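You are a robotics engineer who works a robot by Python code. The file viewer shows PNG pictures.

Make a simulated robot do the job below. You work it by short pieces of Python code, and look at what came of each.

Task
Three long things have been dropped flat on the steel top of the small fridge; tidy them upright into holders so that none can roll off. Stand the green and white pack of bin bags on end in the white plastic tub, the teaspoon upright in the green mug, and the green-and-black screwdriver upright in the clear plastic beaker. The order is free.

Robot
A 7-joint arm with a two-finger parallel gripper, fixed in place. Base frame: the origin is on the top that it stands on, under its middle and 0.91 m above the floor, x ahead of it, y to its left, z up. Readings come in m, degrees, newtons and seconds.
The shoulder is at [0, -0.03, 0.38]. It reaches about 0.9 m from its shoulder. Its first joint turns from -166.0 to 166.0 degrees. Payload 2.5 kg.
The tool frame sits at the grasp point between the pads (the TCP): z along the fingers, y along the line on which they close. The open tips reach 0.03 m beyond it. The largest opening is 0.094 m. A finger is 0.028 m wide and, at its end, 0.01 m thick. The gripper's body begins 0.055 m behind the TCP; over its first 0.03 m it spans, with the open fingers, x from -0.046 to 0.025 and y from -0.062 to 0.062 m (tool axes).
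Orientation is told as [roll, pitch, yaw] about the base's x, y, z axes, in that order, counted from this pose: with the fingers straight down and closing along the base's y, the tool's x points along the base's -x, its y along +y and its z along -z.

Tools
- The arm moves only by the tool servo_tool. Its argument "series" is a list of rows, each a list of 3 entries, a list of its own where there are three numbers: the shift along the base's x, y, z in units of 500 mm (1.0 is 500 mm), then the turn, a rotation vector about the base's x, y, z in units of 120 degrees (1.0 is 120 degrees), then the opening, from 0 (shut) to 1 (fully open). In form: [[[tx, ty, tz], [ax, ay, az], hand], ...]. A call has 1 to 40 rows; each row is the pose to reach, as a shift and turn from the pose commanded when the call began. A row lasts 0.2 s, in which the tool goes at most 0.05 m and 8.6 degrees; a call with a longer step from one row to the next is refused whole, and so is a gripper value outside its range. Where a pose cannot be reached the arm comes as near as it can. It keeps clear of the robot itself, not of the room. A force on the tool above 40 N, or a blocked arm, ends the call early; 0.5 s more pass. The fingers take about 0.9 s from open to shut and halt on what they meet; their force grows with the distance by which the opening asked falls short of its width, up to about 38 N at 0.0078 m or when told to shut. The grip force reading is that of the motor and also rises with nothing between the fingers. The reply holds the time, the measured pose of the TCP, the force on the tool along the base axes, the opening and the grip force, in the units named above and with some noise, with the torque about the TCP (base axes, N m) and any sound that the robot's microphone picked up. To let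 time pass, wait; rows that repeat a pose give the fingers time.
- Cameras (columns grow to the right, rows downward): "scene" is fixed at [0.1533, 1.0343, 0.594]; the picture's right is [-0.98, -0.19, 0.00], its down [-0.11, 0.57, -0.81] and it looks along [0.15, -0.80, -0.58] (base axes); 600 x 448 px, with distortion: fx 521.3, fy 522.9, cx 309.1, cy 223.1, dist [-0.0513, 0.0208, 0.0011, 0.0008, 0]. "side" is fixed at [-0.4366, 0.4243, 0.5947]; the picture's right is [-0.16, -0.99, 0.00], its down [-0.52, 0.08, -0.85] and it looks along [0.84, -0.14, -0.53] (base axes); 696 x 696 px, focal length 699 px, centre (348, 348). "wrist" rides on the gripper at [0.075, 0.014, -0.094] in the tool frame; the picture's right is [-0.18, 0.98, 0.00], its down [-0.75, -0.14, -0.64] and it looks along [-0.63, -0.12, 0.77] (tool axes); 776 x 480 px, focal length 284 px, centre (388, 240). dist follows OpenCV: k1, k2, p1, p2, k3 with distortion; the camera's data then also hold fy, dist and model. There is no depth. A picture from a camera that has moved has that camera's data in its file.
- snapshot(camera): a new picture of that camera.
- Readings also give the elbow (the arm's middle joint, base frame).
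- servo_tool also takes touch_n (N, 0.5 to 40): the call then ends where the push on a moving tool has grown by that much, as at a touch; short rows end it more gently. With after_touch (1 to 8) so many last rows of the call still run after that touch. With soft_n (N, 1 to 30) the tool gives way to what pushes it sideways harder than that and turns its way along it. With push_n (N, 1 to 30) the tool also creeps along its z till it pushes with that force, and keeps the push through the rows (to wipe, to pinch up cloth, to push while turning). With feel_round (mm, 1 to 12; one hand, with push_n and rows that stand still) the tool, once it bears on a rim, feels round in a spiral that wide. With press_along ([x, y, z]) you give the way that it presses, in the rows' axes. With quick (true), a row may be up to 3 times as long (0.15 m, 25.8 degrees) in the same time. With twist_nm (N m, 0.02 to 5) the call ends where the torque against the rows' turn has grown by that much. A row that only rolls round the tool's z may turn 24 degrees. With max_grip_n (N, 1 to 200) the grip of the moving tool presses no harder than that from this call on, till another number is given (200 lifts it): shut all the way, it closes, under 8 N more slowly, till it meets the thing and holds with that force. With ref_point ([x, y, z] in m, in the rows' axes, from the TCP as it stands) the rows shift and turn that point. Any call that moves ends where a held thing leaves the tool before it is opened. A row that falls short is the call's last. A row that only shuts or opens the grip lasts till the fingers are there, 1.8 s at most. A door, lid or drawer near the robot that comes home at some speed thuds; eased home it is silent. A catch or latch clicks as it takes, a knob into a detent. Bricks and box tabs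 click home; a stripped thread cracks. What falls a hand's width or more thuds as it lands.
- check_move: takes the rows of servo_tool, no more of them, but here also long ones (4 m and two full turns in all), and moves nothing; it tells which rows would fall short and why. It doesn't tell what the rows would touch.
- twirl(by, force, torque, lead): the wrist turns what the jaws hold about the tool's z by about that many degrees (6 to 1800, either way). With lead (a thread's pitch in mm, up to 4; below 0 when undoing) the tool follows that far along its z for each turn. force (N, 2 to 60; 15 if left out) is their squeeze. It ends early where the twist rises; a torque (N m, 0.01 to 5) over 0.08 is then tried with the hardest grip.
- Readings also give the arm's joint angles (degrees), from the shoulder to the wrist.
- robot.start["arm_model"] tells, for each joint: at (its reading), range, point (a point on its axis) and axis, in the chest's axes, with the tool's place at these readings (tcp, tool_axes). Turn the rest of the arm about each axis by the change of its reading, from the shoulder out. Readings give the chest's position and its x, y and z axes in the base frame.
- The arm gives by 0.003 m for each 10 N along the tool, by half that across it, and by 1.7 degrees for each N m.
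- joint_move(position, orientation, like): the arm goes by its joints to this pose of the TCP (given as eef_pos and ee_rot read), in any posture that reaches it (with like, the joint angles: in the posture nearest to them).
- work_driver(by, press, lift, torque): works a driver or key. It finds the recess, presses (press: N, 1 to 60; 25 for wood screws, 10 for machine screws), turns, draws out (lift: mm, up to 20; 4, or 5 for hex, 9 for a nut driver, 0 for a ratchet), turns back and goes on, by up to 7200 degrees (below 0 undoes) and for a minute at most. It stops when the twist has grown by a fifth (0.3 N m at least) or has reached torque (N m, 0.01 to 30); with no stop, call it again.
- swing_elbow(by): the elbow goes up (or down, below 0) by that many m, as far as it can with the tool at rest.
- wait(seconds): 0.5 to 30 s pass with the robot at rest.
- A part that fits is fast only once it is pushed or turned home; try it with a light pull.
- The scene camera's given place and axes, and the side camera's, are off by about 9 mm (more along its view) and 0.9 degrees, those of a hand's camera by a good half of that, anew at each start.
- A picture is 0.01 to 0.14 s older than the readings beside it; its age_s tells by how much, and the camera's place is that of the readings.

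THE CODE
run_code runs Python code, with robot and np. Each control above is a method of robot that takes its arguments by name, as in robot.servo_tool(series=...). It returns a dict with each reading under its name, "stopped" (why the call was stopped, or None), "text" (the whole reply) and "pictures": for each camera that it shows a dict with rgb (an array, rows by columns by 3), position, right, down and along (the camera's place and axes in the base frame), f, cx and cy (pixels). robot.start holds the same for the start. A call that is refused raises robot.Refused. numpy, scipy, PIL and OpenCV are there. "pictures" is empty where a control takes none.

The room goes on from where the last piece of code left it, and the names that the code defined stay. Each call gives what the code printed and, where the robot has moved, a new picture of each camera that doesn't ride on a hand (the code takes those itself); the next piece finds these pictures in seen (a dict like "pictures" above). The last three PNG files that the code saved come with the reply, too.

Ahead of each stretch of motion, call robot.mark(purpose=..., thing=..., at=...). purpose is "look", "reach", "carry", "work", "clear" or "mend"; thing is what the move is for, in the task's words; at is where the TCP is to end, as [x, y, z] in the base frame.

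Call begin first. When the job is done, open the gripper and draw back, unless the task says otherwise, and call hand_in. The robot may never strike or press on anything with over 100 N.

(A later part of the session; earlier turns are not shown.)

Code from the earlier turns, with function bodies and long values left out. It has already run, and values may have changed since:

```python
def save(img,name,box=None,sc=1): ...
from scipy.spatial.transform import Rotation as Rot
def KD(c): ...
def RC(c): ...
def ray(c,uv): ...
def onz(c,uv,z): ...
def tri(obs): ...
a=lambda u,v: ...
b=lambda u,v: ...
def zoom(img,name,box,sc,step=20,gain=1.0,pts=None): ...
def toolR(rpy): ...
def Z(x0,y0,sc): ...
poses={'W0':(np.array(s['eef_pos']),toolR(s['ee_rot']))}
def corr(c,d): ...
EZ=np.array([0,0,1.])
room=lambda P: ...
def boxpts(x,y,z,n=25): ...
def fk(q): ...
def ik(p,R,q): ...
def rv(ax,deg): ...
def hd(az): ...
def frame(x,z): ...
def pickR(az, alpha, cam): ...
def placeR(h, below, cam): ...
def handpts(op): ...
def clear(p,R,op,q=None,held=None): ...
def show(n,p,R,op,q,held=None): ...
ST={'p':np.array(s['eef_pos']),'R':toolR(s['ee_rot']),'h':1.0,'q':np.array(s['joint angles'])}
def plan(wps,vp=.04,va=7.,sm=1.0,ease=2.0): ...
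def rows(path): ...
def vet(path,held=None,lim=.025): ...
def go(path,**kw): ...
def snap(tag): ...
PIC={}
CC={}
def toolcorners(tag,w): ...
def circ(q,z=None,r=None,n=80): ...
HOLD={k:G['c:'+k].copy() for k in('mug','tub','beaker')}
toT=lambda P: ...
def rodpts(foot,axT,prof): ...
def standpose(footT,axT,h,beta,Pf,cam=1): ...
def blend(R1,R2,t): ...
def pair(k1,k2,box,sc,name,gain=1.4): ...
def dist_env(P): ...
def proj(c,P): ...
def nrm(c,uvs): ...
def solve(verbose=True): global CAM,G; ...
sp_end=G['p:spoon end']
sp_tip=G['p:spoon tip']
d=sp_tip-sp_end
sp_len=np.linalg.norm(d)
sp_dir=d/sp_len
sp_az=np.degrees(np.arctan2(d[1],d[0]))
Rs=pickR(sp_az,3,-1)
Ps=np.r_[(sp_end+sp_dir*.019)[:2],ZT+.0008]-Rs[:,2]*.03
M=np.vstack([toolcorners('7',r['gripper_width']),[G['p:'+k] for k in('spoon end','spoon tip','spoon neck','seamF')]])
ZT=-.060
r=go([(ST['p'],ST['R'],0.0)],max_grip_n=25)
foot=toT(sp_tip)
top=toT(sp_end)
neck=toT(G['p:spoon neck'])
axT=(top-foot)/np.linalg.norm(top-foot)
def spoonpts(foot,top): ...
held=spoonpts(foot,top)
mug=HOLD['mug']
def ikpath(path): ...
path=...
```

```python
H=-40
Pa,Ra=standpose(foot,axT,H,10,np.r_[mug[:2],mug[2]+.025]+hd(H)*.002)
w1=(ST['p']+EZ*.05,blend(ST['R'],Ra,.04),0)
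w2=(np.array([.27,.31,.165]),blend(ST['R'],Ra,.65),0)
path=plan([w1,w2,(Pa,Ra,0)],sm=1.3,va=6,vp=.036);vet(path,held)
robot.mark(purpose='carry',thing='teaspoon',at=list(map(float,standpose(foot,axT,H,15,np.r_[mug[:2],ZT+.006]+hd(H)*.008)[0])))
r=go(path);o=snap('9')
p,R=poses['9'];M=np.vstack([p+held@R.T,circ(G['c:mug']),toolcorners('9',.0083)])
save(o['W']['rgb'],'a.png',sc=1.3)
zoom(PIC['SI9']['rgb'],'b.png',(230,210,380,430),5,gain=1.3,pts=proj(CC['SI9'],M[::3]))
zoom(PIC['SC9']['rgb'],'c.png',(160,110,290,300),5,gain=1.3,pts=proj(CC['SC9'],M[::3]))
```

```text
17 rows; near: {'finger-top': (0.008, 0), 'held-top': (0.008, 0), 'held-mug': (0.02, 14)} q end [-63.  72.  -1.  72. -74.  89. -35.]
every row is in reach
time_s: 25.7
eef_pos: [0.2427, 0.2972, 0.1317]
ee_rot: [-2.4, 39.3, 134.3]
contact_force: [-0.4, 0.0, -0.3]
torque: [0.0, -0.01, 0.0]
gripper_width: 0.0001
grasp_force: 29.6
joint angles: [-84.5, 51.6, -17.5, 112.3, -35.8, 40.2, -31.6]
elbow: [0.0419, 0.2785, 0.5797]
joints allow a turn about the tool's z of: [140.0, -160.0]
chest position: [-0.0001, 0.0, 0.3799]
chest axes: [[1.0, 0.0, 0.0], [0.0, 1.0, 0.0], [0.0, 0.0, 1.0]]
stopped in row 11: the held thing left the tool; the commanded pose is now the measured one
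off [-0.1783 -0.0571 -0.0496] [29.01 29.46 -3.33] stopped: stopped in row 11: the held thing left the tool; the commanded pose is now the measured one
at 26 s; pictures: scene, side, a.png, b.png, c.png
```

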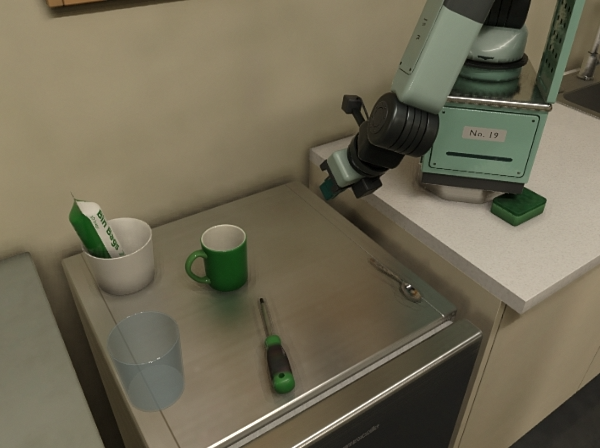

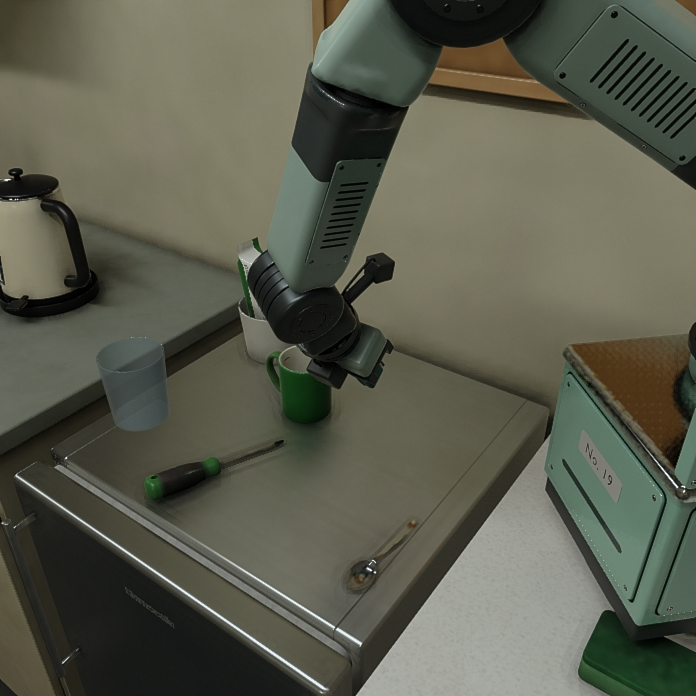

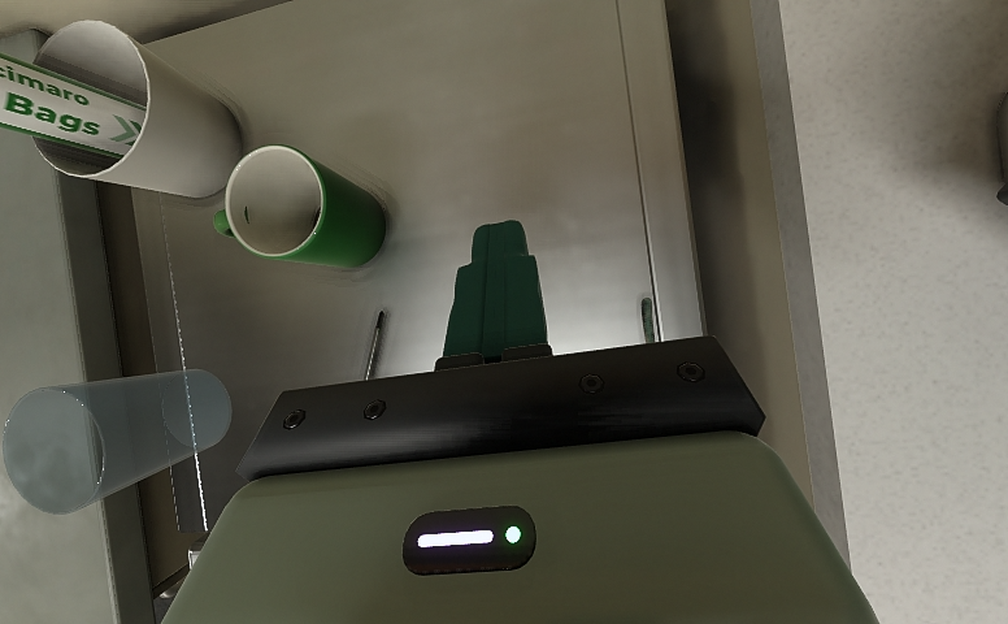

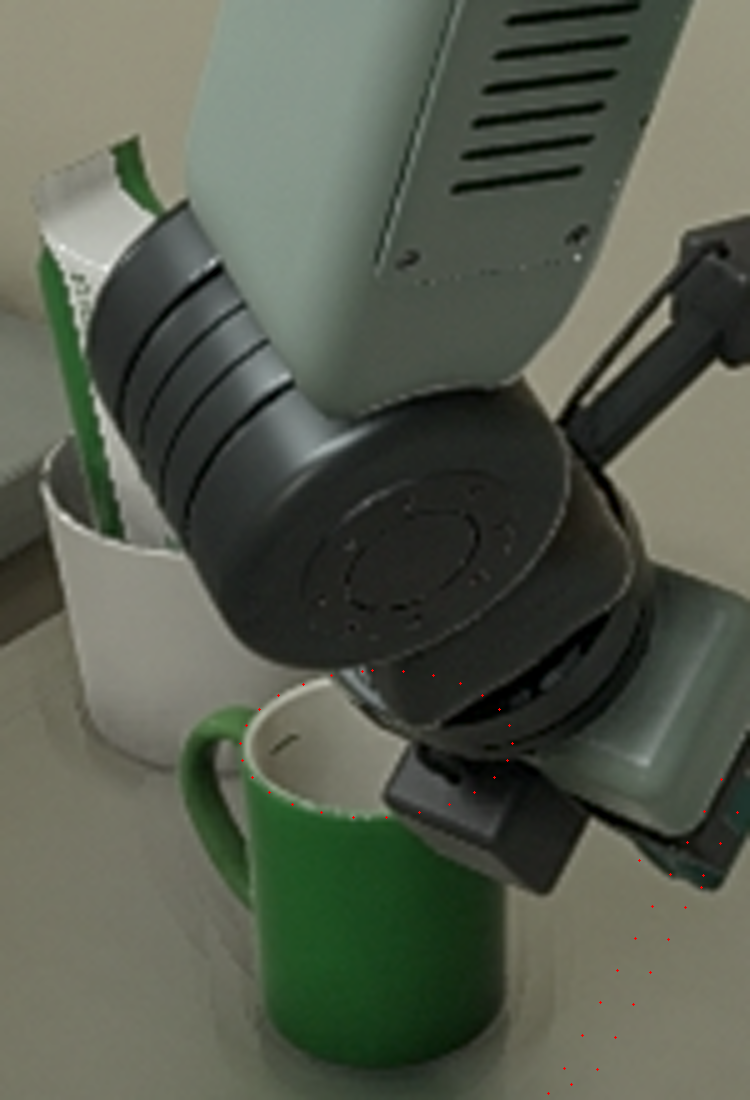

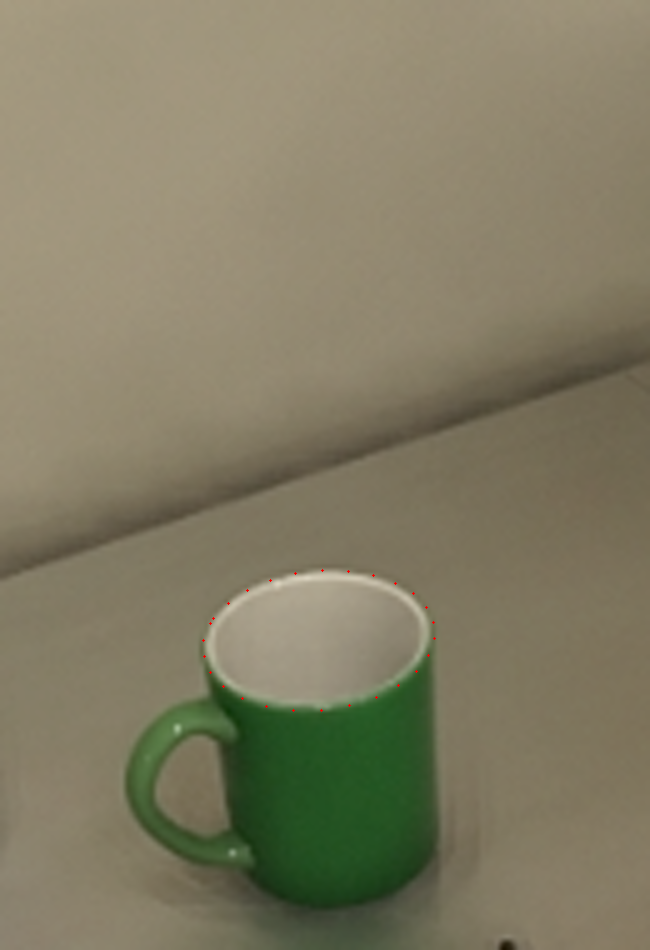

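```python
zoom(PIC['SI9']['rgb'],'a.png',(335,505,435,605),10,gain=1.2)
zoom(PIC['SC9']['rgb'],'b.png',(360,248,432,312),13,gain=1.2)
zoom(PIC['W9']['rgb'],'c.png',(470,210,540,275),12,gain=1.2)
```

```text
at 26 s; pictures: a.png, b.png, c.png
```

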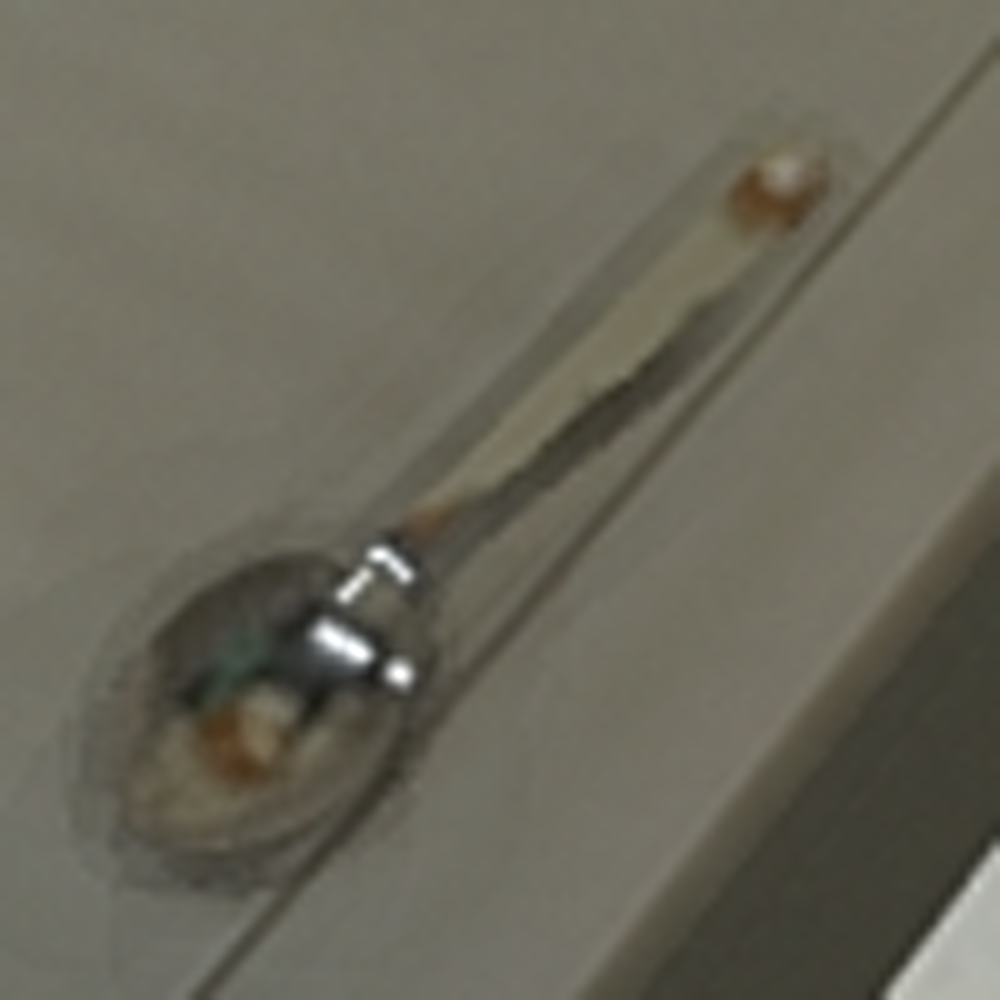

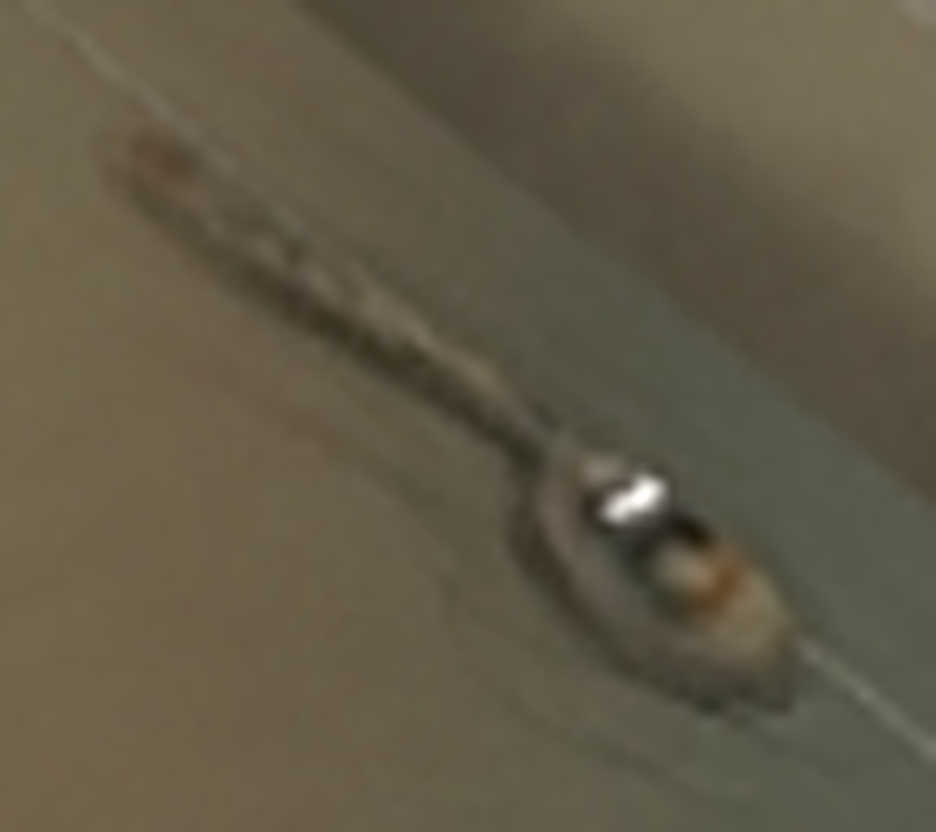

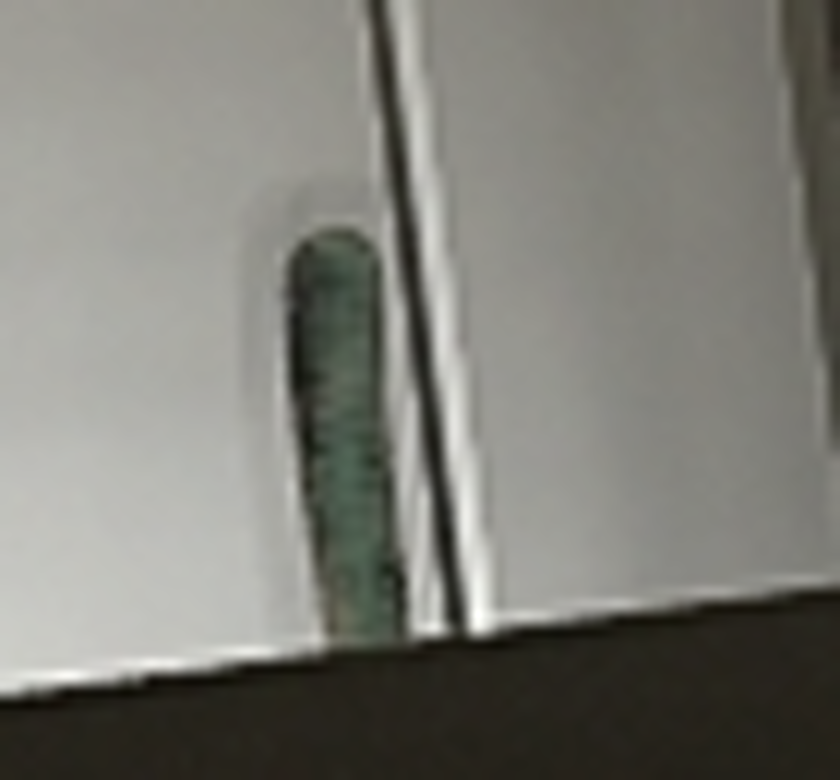

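```python
sb=Z(335,505,10);sa=Z(360,248,13);wa=Z(470,210,12)
E,e=tri([(CC['SI9'],sb(808,150)),(CC['SC9'],sa(132,130)),(CC['W9'],wa(330,226))]);print('end',E,e)
N_,e=tri([(CC['SI9'],sb(385,555)),(CC['SC9'],sa(562,440))]);print('neck',N_,e)
T_,e=tri([(CC['SI9'],sb(140,835)),(CC['SC9'],sa(775,665))]);print('tip',T_,e)
d=T_-E;d[2]=0;L=np.linalg.norm(d);d/=L;print(L,np.degrees(np.arctan2(d[1],d[0])))
def onplane(c,uv,P,n):
    o,dd=ray(c,uv);return o+dd*((P-o)@n)/(dd@n)
n_=np.cross(d,EZ)
for uv in[(780,190),(735,240),(680,293),(620,345),(560,400),(500,455),(440,512),(385,555)]:
    P=onplane(CC['SI9'],sb(*uv),E,n_);print(round((P-E)@d,4),round(P[2]-ZT,4))
print('scene')
for uv in[(160,158),(230,213),(300,265),(380,315),(450,362),(500,400),(562,440)]:
    P=onplane(CC['SC9'],sa(*uv),E,n_);print(round((P-E)@d,4),round(P[2]-ZT,4))
for uv in[(140,835),(125,760),(160,650),(230,577),(310,553),(425,620),(410,720),(330,805),(230,850)]:
    P=onz(CC['SI9'],sb(*uv),ZT+.009);print('rim',round((P-E)@d,4),round((P-E)@n_,4))
```

```text
end [ 0.1727  0.2412 -0.0574] [0.001, 0.0016, 0.0015]
neck [ 0.1088  0.3087 -0.0472] [0.0004, 0.0004]
tip [ 0.0781  0.3425 -0.052 ] [0.0004, 0.0004]
0.13855661824756357 133.0091244648219
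0.0076 0.0009
0.0177 0.0005
0.03 0.0017
0.0433 0.0039
0.0562 0.0056
0.0688 0.0072
0.0811 0.0084
0.0922 0.0111
scene
0.0044 0.001
0.0209 0.0023
0.037 0.0042
0.0546 0.0078
0.0697 0.0104
0.0804 0.0114
0.0933 0.0139
rim 0.1397 -0.0006
rim 0.1325 0.007
rim 0.1177 0.0134
rim 0.1043 0.0134
rim 0.0958 0.0082
rim 0.0956 -0.0082
rim 0.1082 -0.0152
rim 0.1233 -0.015
rim 0.1351 -0.0098
at 26 s; pictures: none, as the robot has not moved
```

```python
sp_dir=d.copy();sp_az=np.degrees(np.arctan2(d[1],d[0]));E[2]=ZT+.0015
Rs=pickR(sp_az+180,0,1)
Ps=np.r_[(E+sp_dir*.1165)[:2],ZT+.0005+.03]
pre=Ps+EZ*.03
path=plan([(pre+np.array([.035,-.008,.055]),blend(ST['R'],Rs,.85),.5),(pre,Rs,.53)],sm=1.2);vet(path,lim=.04)
robot.mark(purpose='mend',thing='teaspoon',at=list(map(float,Ps)))
r=go(path);o=snap('10')
rim=np.array([E+sp_dir*(.1155+.023*np.cos(t))+n_*.0145*np.sin(t)+EZ*.008 for t in np.linspace(0,6.28,24)])
M=np.vstack([toolcorners('10',r['gripper_width']),rim,[E,N_,T_]])
zoom(PIC['W10']['rgb'],'a.png',(260,0,540,280),4,gain=1.2,pts=proj(CC['W10'],M))
zoom(PIC['SI10']['rgb'],'b.png',(300,470,440,610),6,gain=1.3,pts=proj(CC['SI10'],M))
```

```text
9 rows; near: {'finger-top': (0.03, 8)} q end [-76.  60.  -1. 121. -42.  -1. -15.]
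every row is in reach
time_s: 28.0
eef_pos: [0.0923, 0.3277, -0.0005]
ee_rot: [0.1, 0.2, 133.0]
contact_force: [-0.6, 0.7, -0.7]
torque: [-0.02, 0.0, 0.01]
gripper_width: 0.0501
grasp_force: 0.0
joint angles: [-76.0, 60.2, -0.5, 120.5, -27.9, -0.7, -29.3]
elbow: [0.0822, 0.2942, 0.529]
joints allow a turn about the tool's z of: [320.0, -210.0]
chest position: [-0.0001, 0.0, 0.3799]
chest axes: [[1.0, 0.0, 0.0], [0.0, 1.0, 0.0], [0.0, 0.0, 1.0]]
off [-0.0009  0.0013 -0.001 ] [-0.21 -0.06 -0.01] stopped: None
at 28 s; pictures: scene, side, a.png, b.png
```

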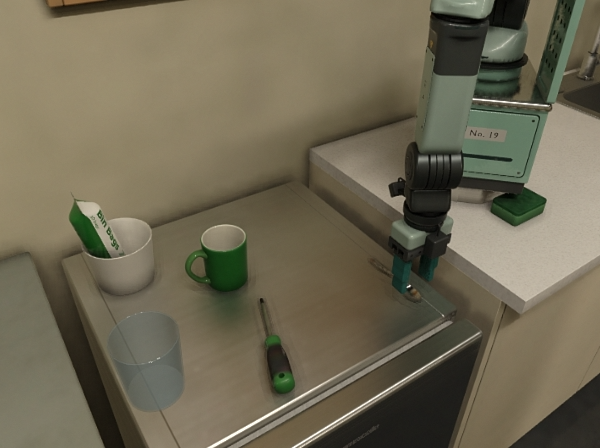

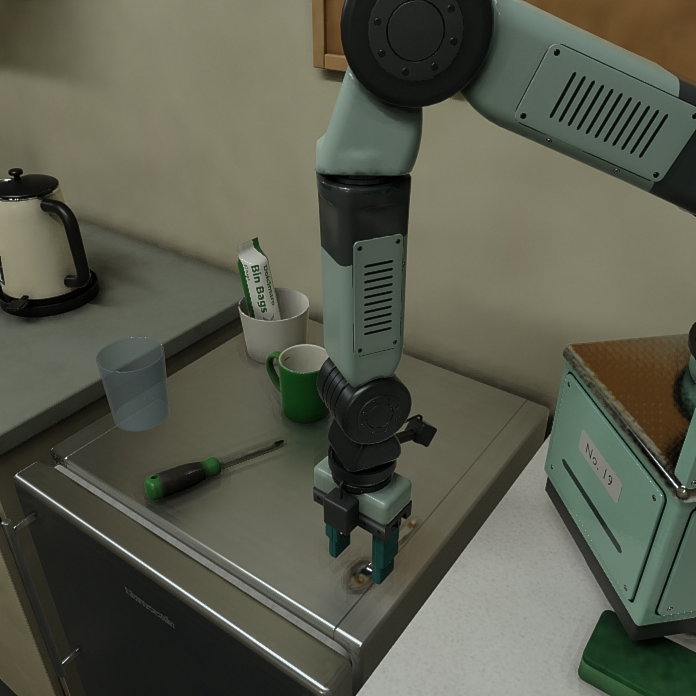

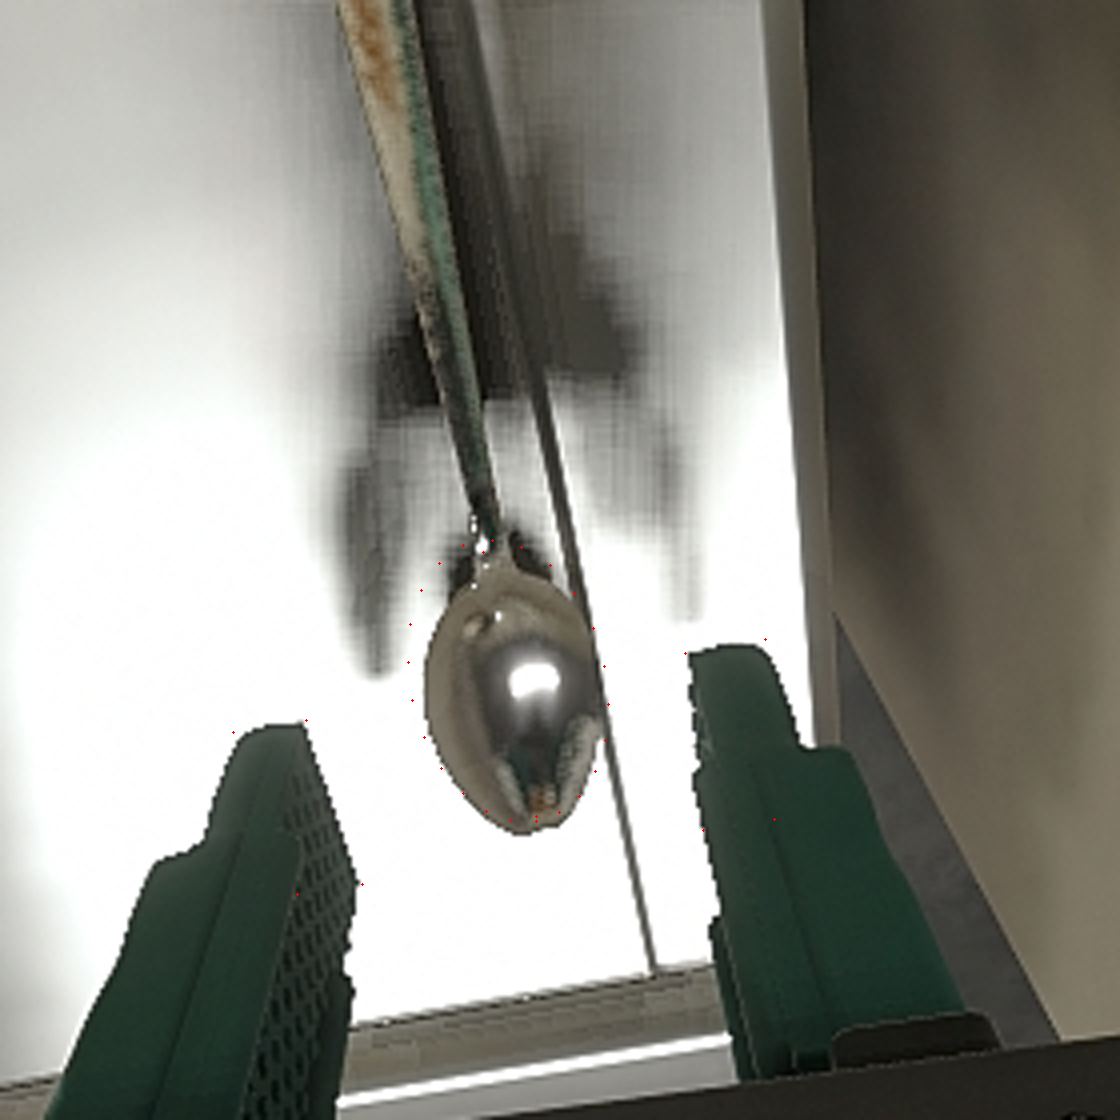

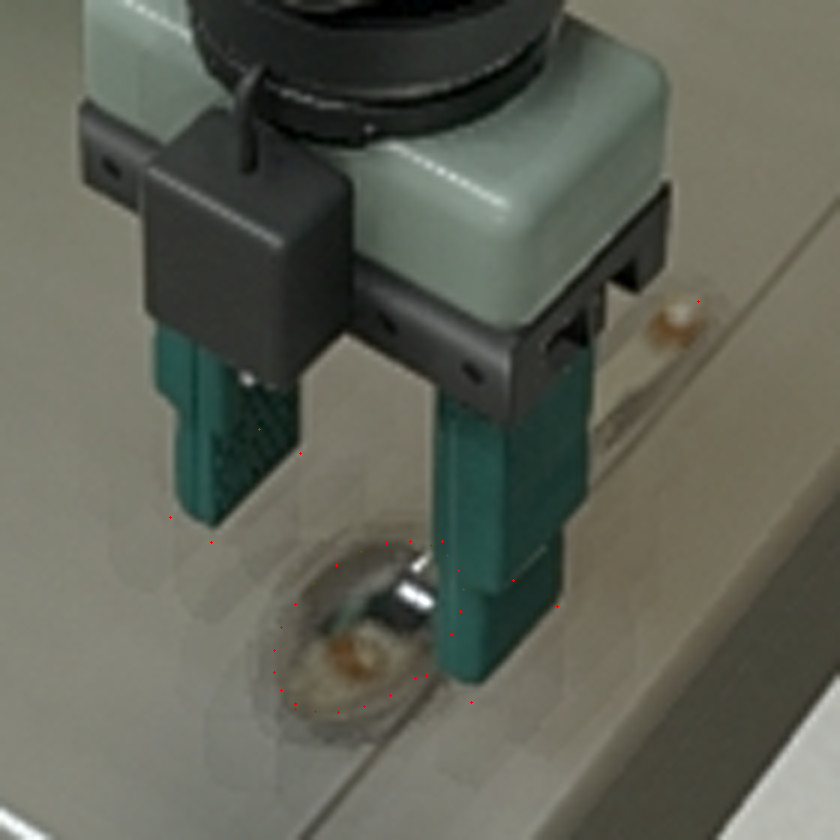

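```python
Pq=Ps+sp_dir*.001
r=go(plan([(Pq+EZ*.006,Rs,.53)],vp=.012,sm=0,ease=1))
r=go([(ST['p']-EZ*d_,Rs,.53) for d_ in np.arange(.002,.0101,.002)],touch_n=2)
r=go([(ST['p'],ST['R'],0.0)],max_grip_n=22);o=snap('11')
M=np.vstack([toolcorners('11',r['gripper_width']),[E,N_,T_]]);print(M[:8,2])
zoom(PIC['W11']['rgb'],'a.png',(260,0,540,280),4,gain=1.2,pts=proj(CC['W11'],M))
zoom(PIC['SI11']['rgb'],'b.png',(300,480,440,620),6,gain=1.3,pts=proj(CC['SI11'],M))
zoom(PIC['SC11']['rgb'],'c.png',(360,238,450,318),10,gain=1.2)
```

```text
time_s: 28.8
eef_pos: [0.0925, 0.3256, -0.024]
ee_rot: [0.1, 0.2, 132.9]
contact_force: [-0.5, -0.2, -0.3]
torque: [-0.01, -0.04, 0.02]
gripper_width: 0.0501
grasp_force: 0.0
joint angles: [-76.8, 64.0, -1.4, 118.3, -27.7, -2.4, -29.1]
elbow: [0.0813, 0.3033, 0.5089]
joints allow a turn about the tool's z of: [330.0, -210.0]
chest position: [-0.0001, 0.0, 0.3799]
chest axes: [[1.0, 0.0, 0.0], [0.0, 1.0, 0.0], [0.0, 0.0, 1.0]]
off [-0.     -0.0015 -0.0005] [-0.21 -0.06 -0.11] stopped: None
time_s: 30.3
eef_pos: [0.0918, 0.3283, -0.0304]
ee_rot: [0.0, 0.2, 133.0]
contact_force: [0.5, 0.1, 1.9]
torque: [0.06, -0.03, -0.01]
gripper_width: 0.0501
grasp_force: 0.0
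joint angles: [-77.1, 65.0, -1.6, 117.7, -27.5, -2.9, -29.0]
elbow: [0.0782, 0.3061, 0.5012]
joints allow a turn about the tool's z of: [330.0, -200.0]
chest position: [-0.0001, 0.0, 0.3799]
chest axes: [[1.0, 0.0, 0.0], [0.0, 1.0, 0.0], [0.0, 0.0, 1.0]]
stopped in row 5: the force on the tool changed by as much as was asked; the commanded pose now lies on the row's line, as far along as the tool got
off [-0.0007  0.0012  0.0031] [-0.15 -0.14 -0.01] stopped: stopped in row 5: the force on the tool changed by as much as was asked; the commanded pose now lies on the row's line, as far along as the tool got
time_s: 32.0
eef_pos: [0.0919, 0.3284, -0.0304]
ee_rot: [0.0, 0.2, 133.0]
contact_force: [-0.2, -0.4, -0.5]
mean force: [0.05, 0.04, 0.05]
torque: [0.0, 0.0, -0.01]
gripper_width: 0.0267
grasp_force: 21.5
joint angles: [-77.2, 65.0, -1.7, 117.7, -27.5, -2.9, -29.0]
elbow: [0.0782, 0.3061, 0.5012]
joints allow a turn about the tool's z of: [330.0, -200.0]
chest position: [-0.0001, 0.0, 0.3799]
chest axes: [[1.0, 0.0, 0.0], [0.0, 1.0, 0.0], [0.0, 0.0, 1.0]]
off [0.0001 0.0001 0.    ] [0. 0. 0.] stopped: None
[-0.0604 -0.0604 -0.0604 -0.0604 -0.0604 -0.0604 -0.0604 -0.0604]
at 32 s; pictures: scene, side, a.png, b.png, c.png
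```

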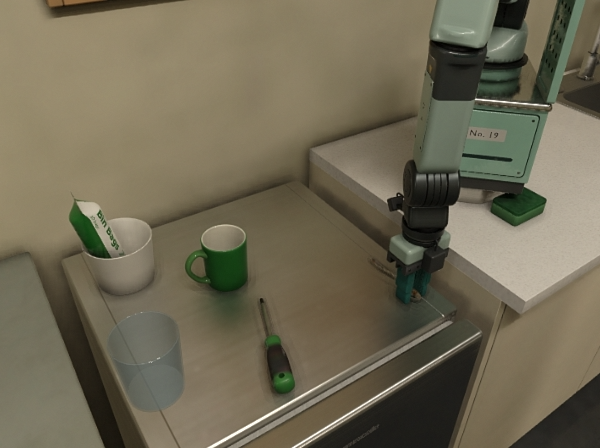

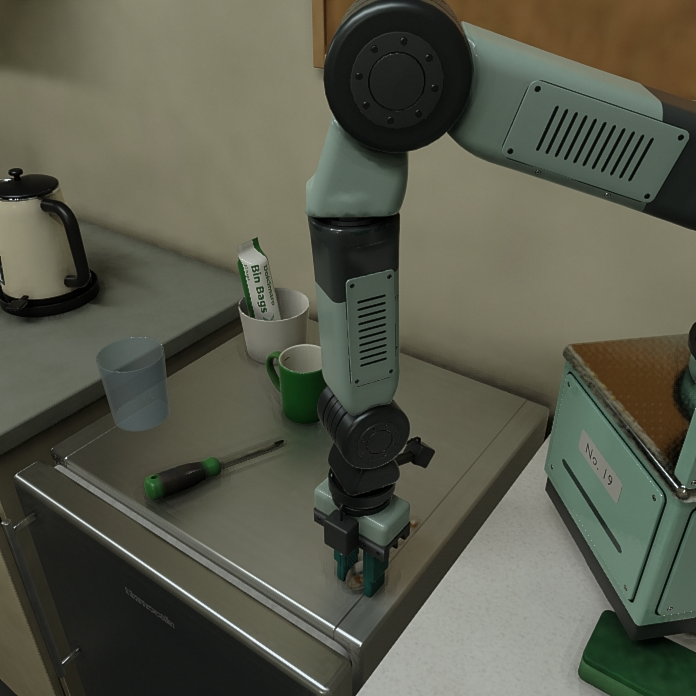

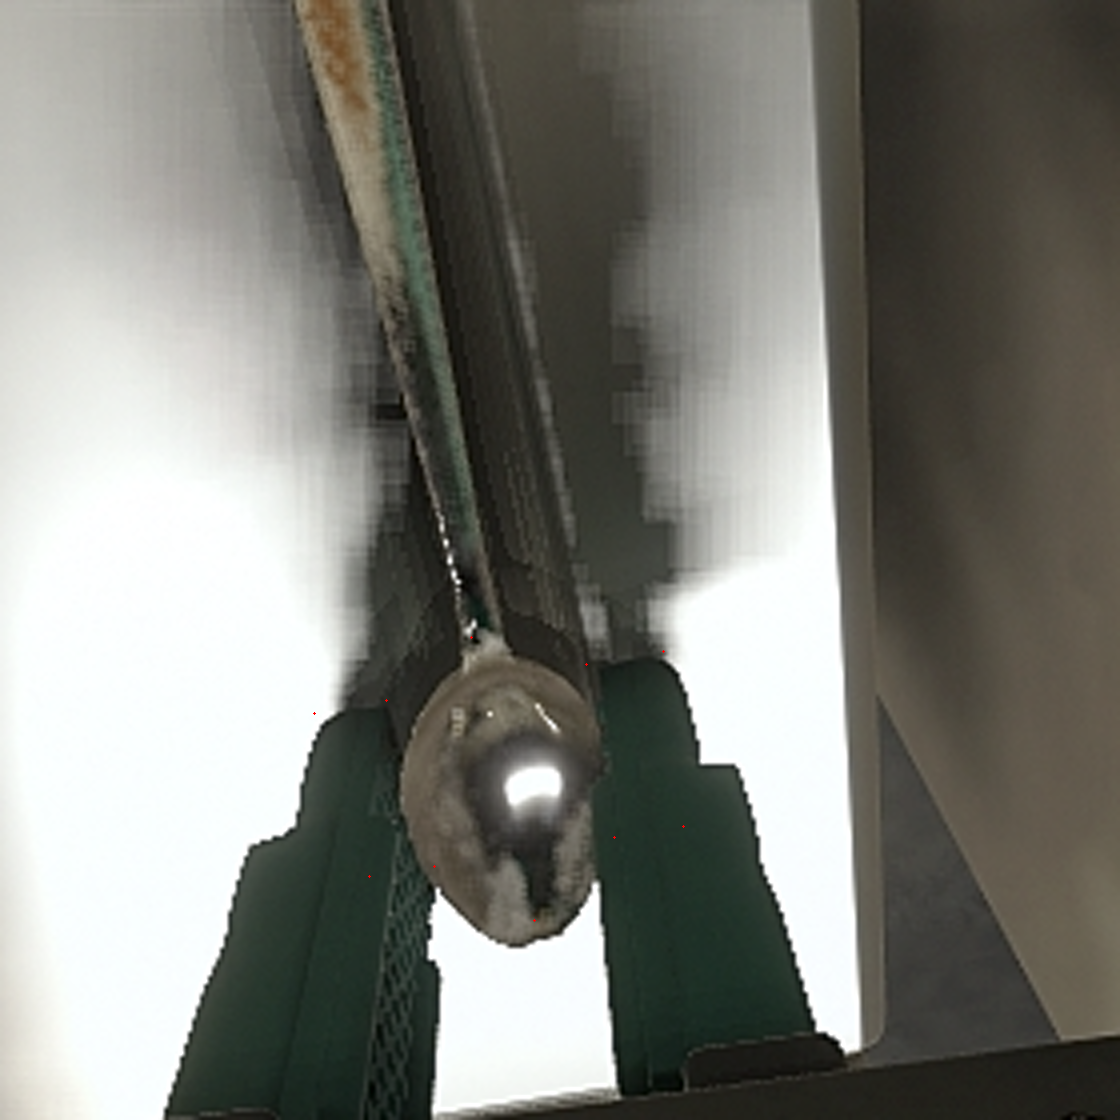

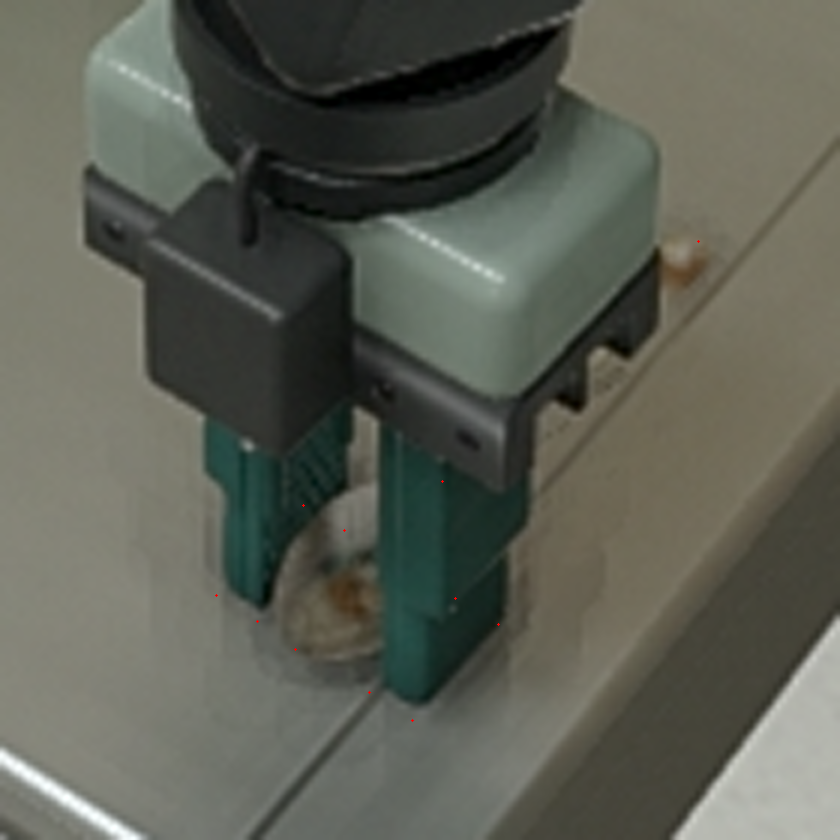

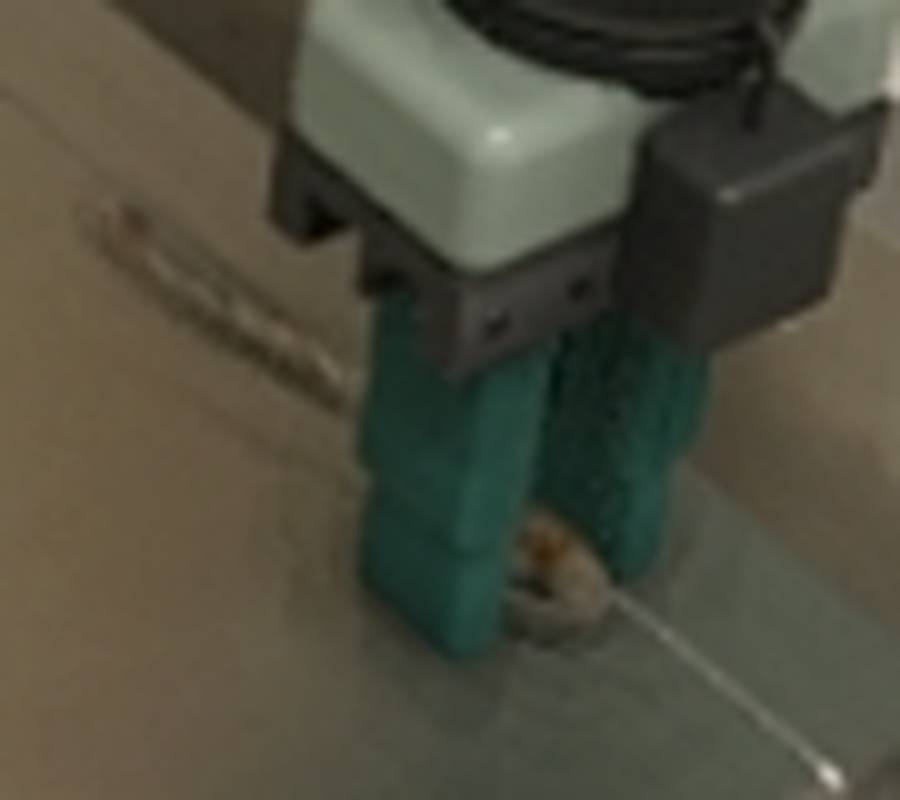

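```python
pm,Rm_=poses['11'];foot=toT(E);print(foot,toT(N_),toT(T_));foot[1]=0
neck=np.array([foot[0]-.092,0,.016]);axT=(neck-foot)/np.linalg.norm(neck-foot)
H=55
Pend,Rend=standpose(foot,axT,H,16,np.r_[mug[:2],ZT+.006]+hd(H)*.008)
robot.mark(purpose='carry',thing='teaspoon',at=list(map(float,Pend)))
r=go(plan([(ST['p']+EZ*.04,ST['R'],0)],vp=.015,sm=0,ease=1.5));o=snap('12')
p,R=poses['12'];M=p+np.array([foot,neck])@R.T
OV=[];pair('W11','W12',(290,0,480,260),4,'a.png',1.1)
zoom(PIC['SC12']['rgb'],'c.png',(350,218,450,318),9,gain=1.2,pts=proj(CC['SC12'],M))
```

```text
[0.1188 0.0004 0.0285] [0.0259 0.0011 0.0169] [-0.0198  0.0004  0.0215]
time_s: 33.5
eef_pos: [0.0917, 0.3251, 0.0097]
ee_rot: [0.0, 0.2, 133.0]
contact_force: [-0.9, 0.6, -0.5]
torque: [-0.01, 0.03, -0.02]
gripper_width: 0.0267
grasp_force: 22.4
joint angles: [-75.7, 58.5, -0.1, 121.5, -28.0, 0.1, -29.3]
elbow: [0.0819, 0.2883, 0.5383]
joints allow a turn about the tool's z of: [360.0, -270.0]
chest position: [-0.0001, 0.0, 0.3799]
chest axes: [[1.0, 0.0, 0.0], [0.0, 1.0, 0.0], [0.0, 0.0, 1.0]]
off [-0.0001 -0.0032  0.0001] [0. 0. 0.] stopped: None
at 33 s; pictures: scene, side, a.png, c.png
```

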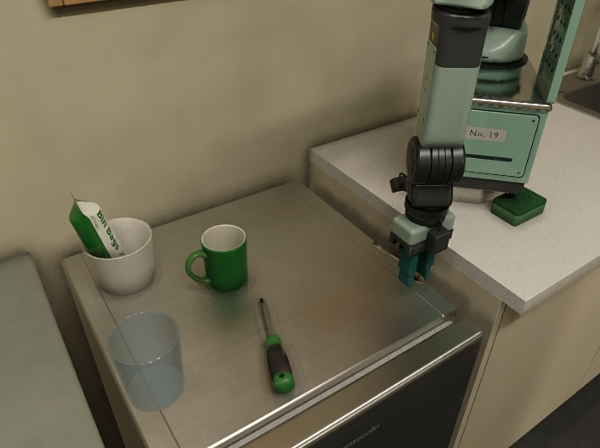

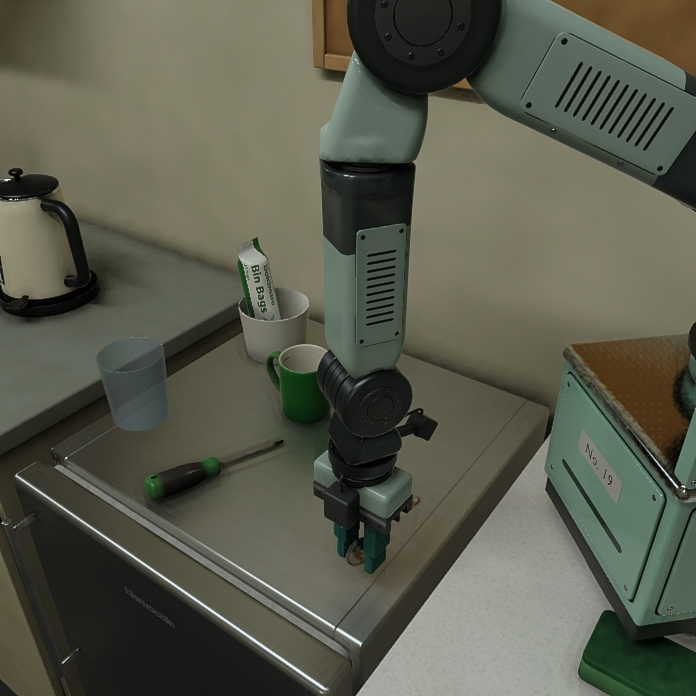

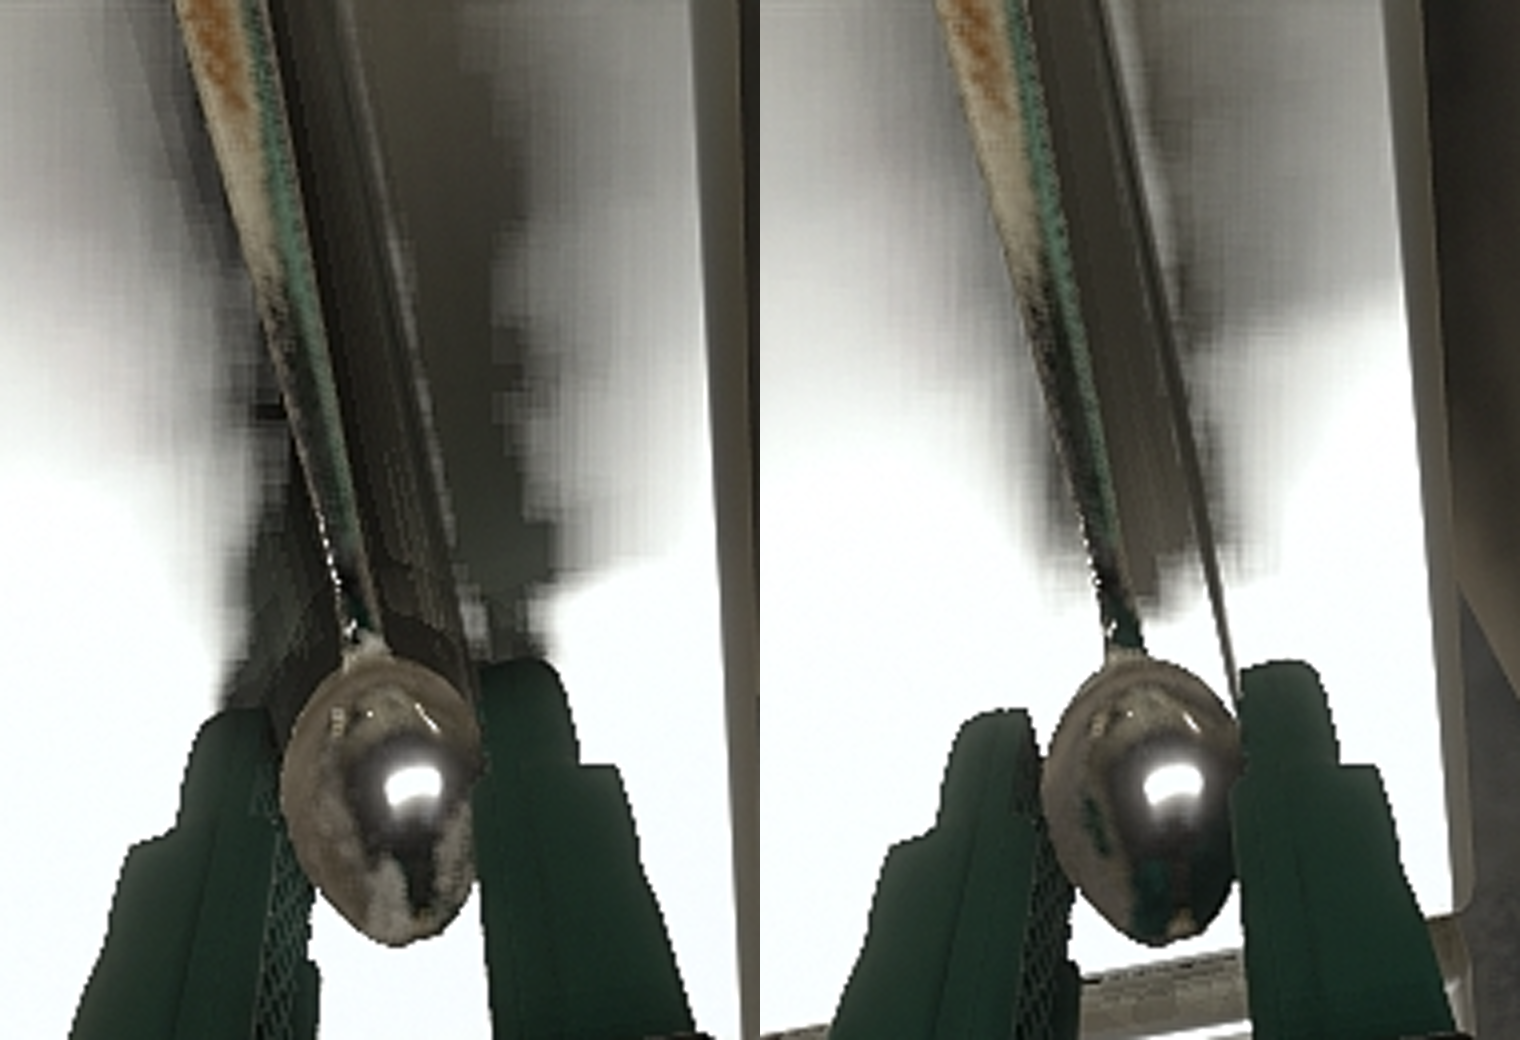

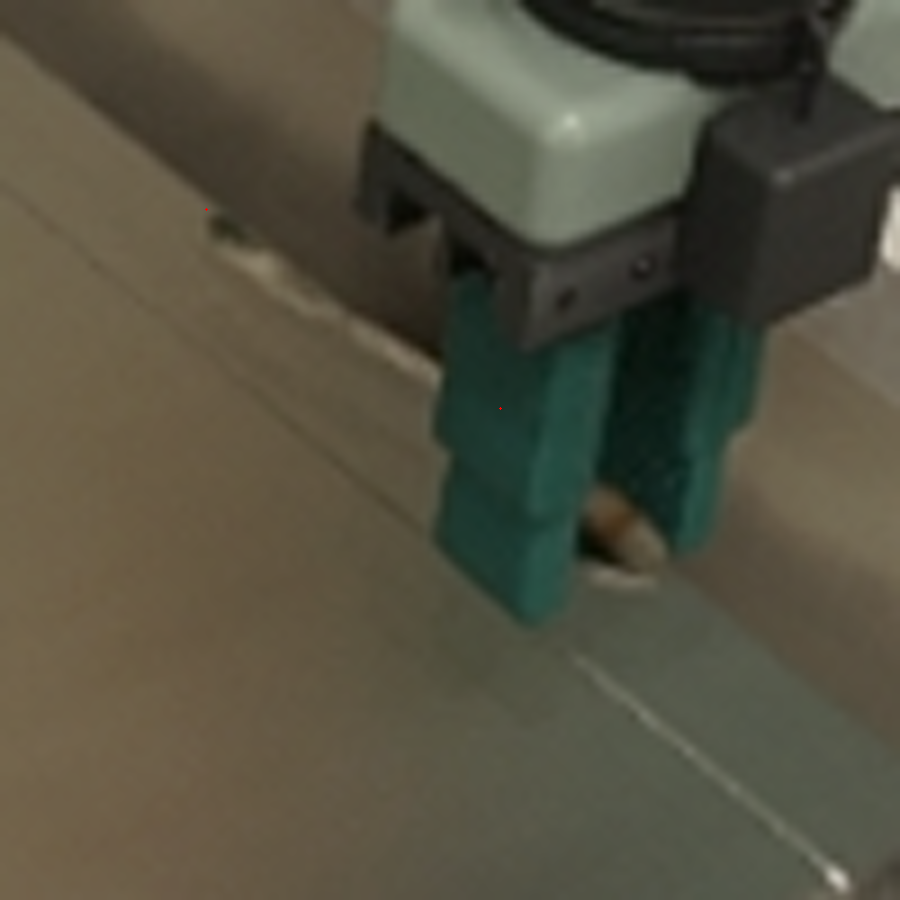

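```python
def spoonpts2(foot,neck):
    P=[];y=np.array([0,1.,0])
    for t in np.linspace(0,1,32):
        for sgn in(-1,1): P.append(foot+(neck-foot)*t+y*sgn*(.005-.003*t)+np.array([0,0,.001+.002*np.sin(np.pi*t)]))
    for l in np.linspace(0,.046,12):
        w=.0138*np.sqrt(max(0,1-((l-.023)/.023)**2))
        for t in np.linspace(-1,1,5): P.append(neck+np.array([-l,w*t,.002+.003*l/.046+.008*w/.0138*(1-t*t)]))
    return np.array(P)
held=spoonpts2(foot,neck)
Pa,Ra=standpose(foot,axT,H,8,np.r_[mug[:2],mug[2]+.022]+hd(H)*.003)
w2=(np.array([.25,.35,.15]),blend(ST['R'],Ra,.55),0)
path=plan([w2,(Pa,Ra,0)],sm=2,va=6.5,vp=.036);print(Pa);vet(path,held,lim=.04)
Q=ikpath(path);print(Q[::2].round(0),np.abs(np.diff(Q,axis=0)).max(0).round(0))
```

```text
[0.4296 0.3572 0.1784]
18 rows; near: {'held-mug': (0.017, 14)} q end [-35.  56.   0. 119. -20. -70.   1.]
every row is in reach
[[-75.  58.  -0. 122. -28.  -1. -29.]
 [-70.  53.  -2. 127. -27. -11. -28.]
 [-64.  49.  -2. 131. -26. -20. -27.]
 [-57.  46.  -1. 133. -27. -29. -24.]
 [-50.  45.  -0. 134. -27. -38. -21.]
 [-44.  45.   1. 133. -27. -47. -17.]
 [-39.  48.   2. 130. -26. -55. -13.]
 [-34.  52.   4. 125. -24. -63.  -8.]
 [-31.  56.   6. 120. -21. -67.  -4.]] [3. 2. 1. 3. 2. 5. 2.]
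at 33 s; pictures: scene, side
```

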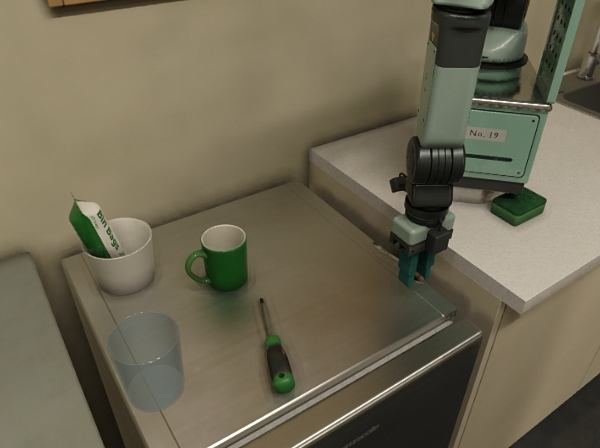

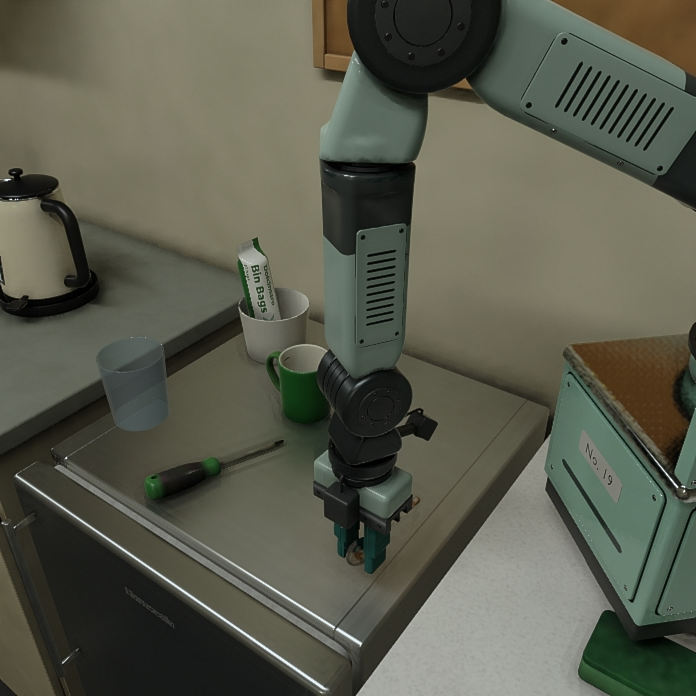

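```python
r=go(path);o=snap('13')
p,R=poses['13'];M=np.vstack([p+np.array([foot,neck])@R.T,circ(G['c:mug'],n=30),toolcorners('13',.0267)])
OV=[];pair('W12','W13',(290,0,480,260),3,'a.png',1.1)
zoom(PIC['SI13']['rgb'],'b.png',(250,225,390,385),6,gain=1.3,pts=proj(CC['SI13'],M))
zoom(PIC['SC13']['rgb'],'c.png',(170,130,300,260),7,gain=1.3,pts=proj(CC['SC13'],M))
```

```text
time_s: 37.3
eef_pos: [0.4296, 0.3565, 0.1792]
ee_rot: [0.7, -74.4, 54.5]
contact_force: [0.2, -0.6, 0.0]
torque: [0.01, 0.04, -0.01]
gripper_width: 0.0267
grasp_force: 22.6
joint angles: [-29.4, 56.1, 6.7, 119.2, -21.3, -67.8, -3.3]
elbow: [0.2806, 0.1328, 0.5522]
joints allow a turn about the tool's z of: [290.0, -270.0]
chest position: [-0.0001, 0.0, 0.3799]
chest axes: [[1.0, 0.0, 0.0], [0.0, 1.0, 0.0], [0.0, 0.0, 1.0]]
off [ 0.     -0.0007  0.0008] [0.23 0.07 0.17] stopped: None
at 37 s; pictures: scene, side, a.png, b.png, c.png
```

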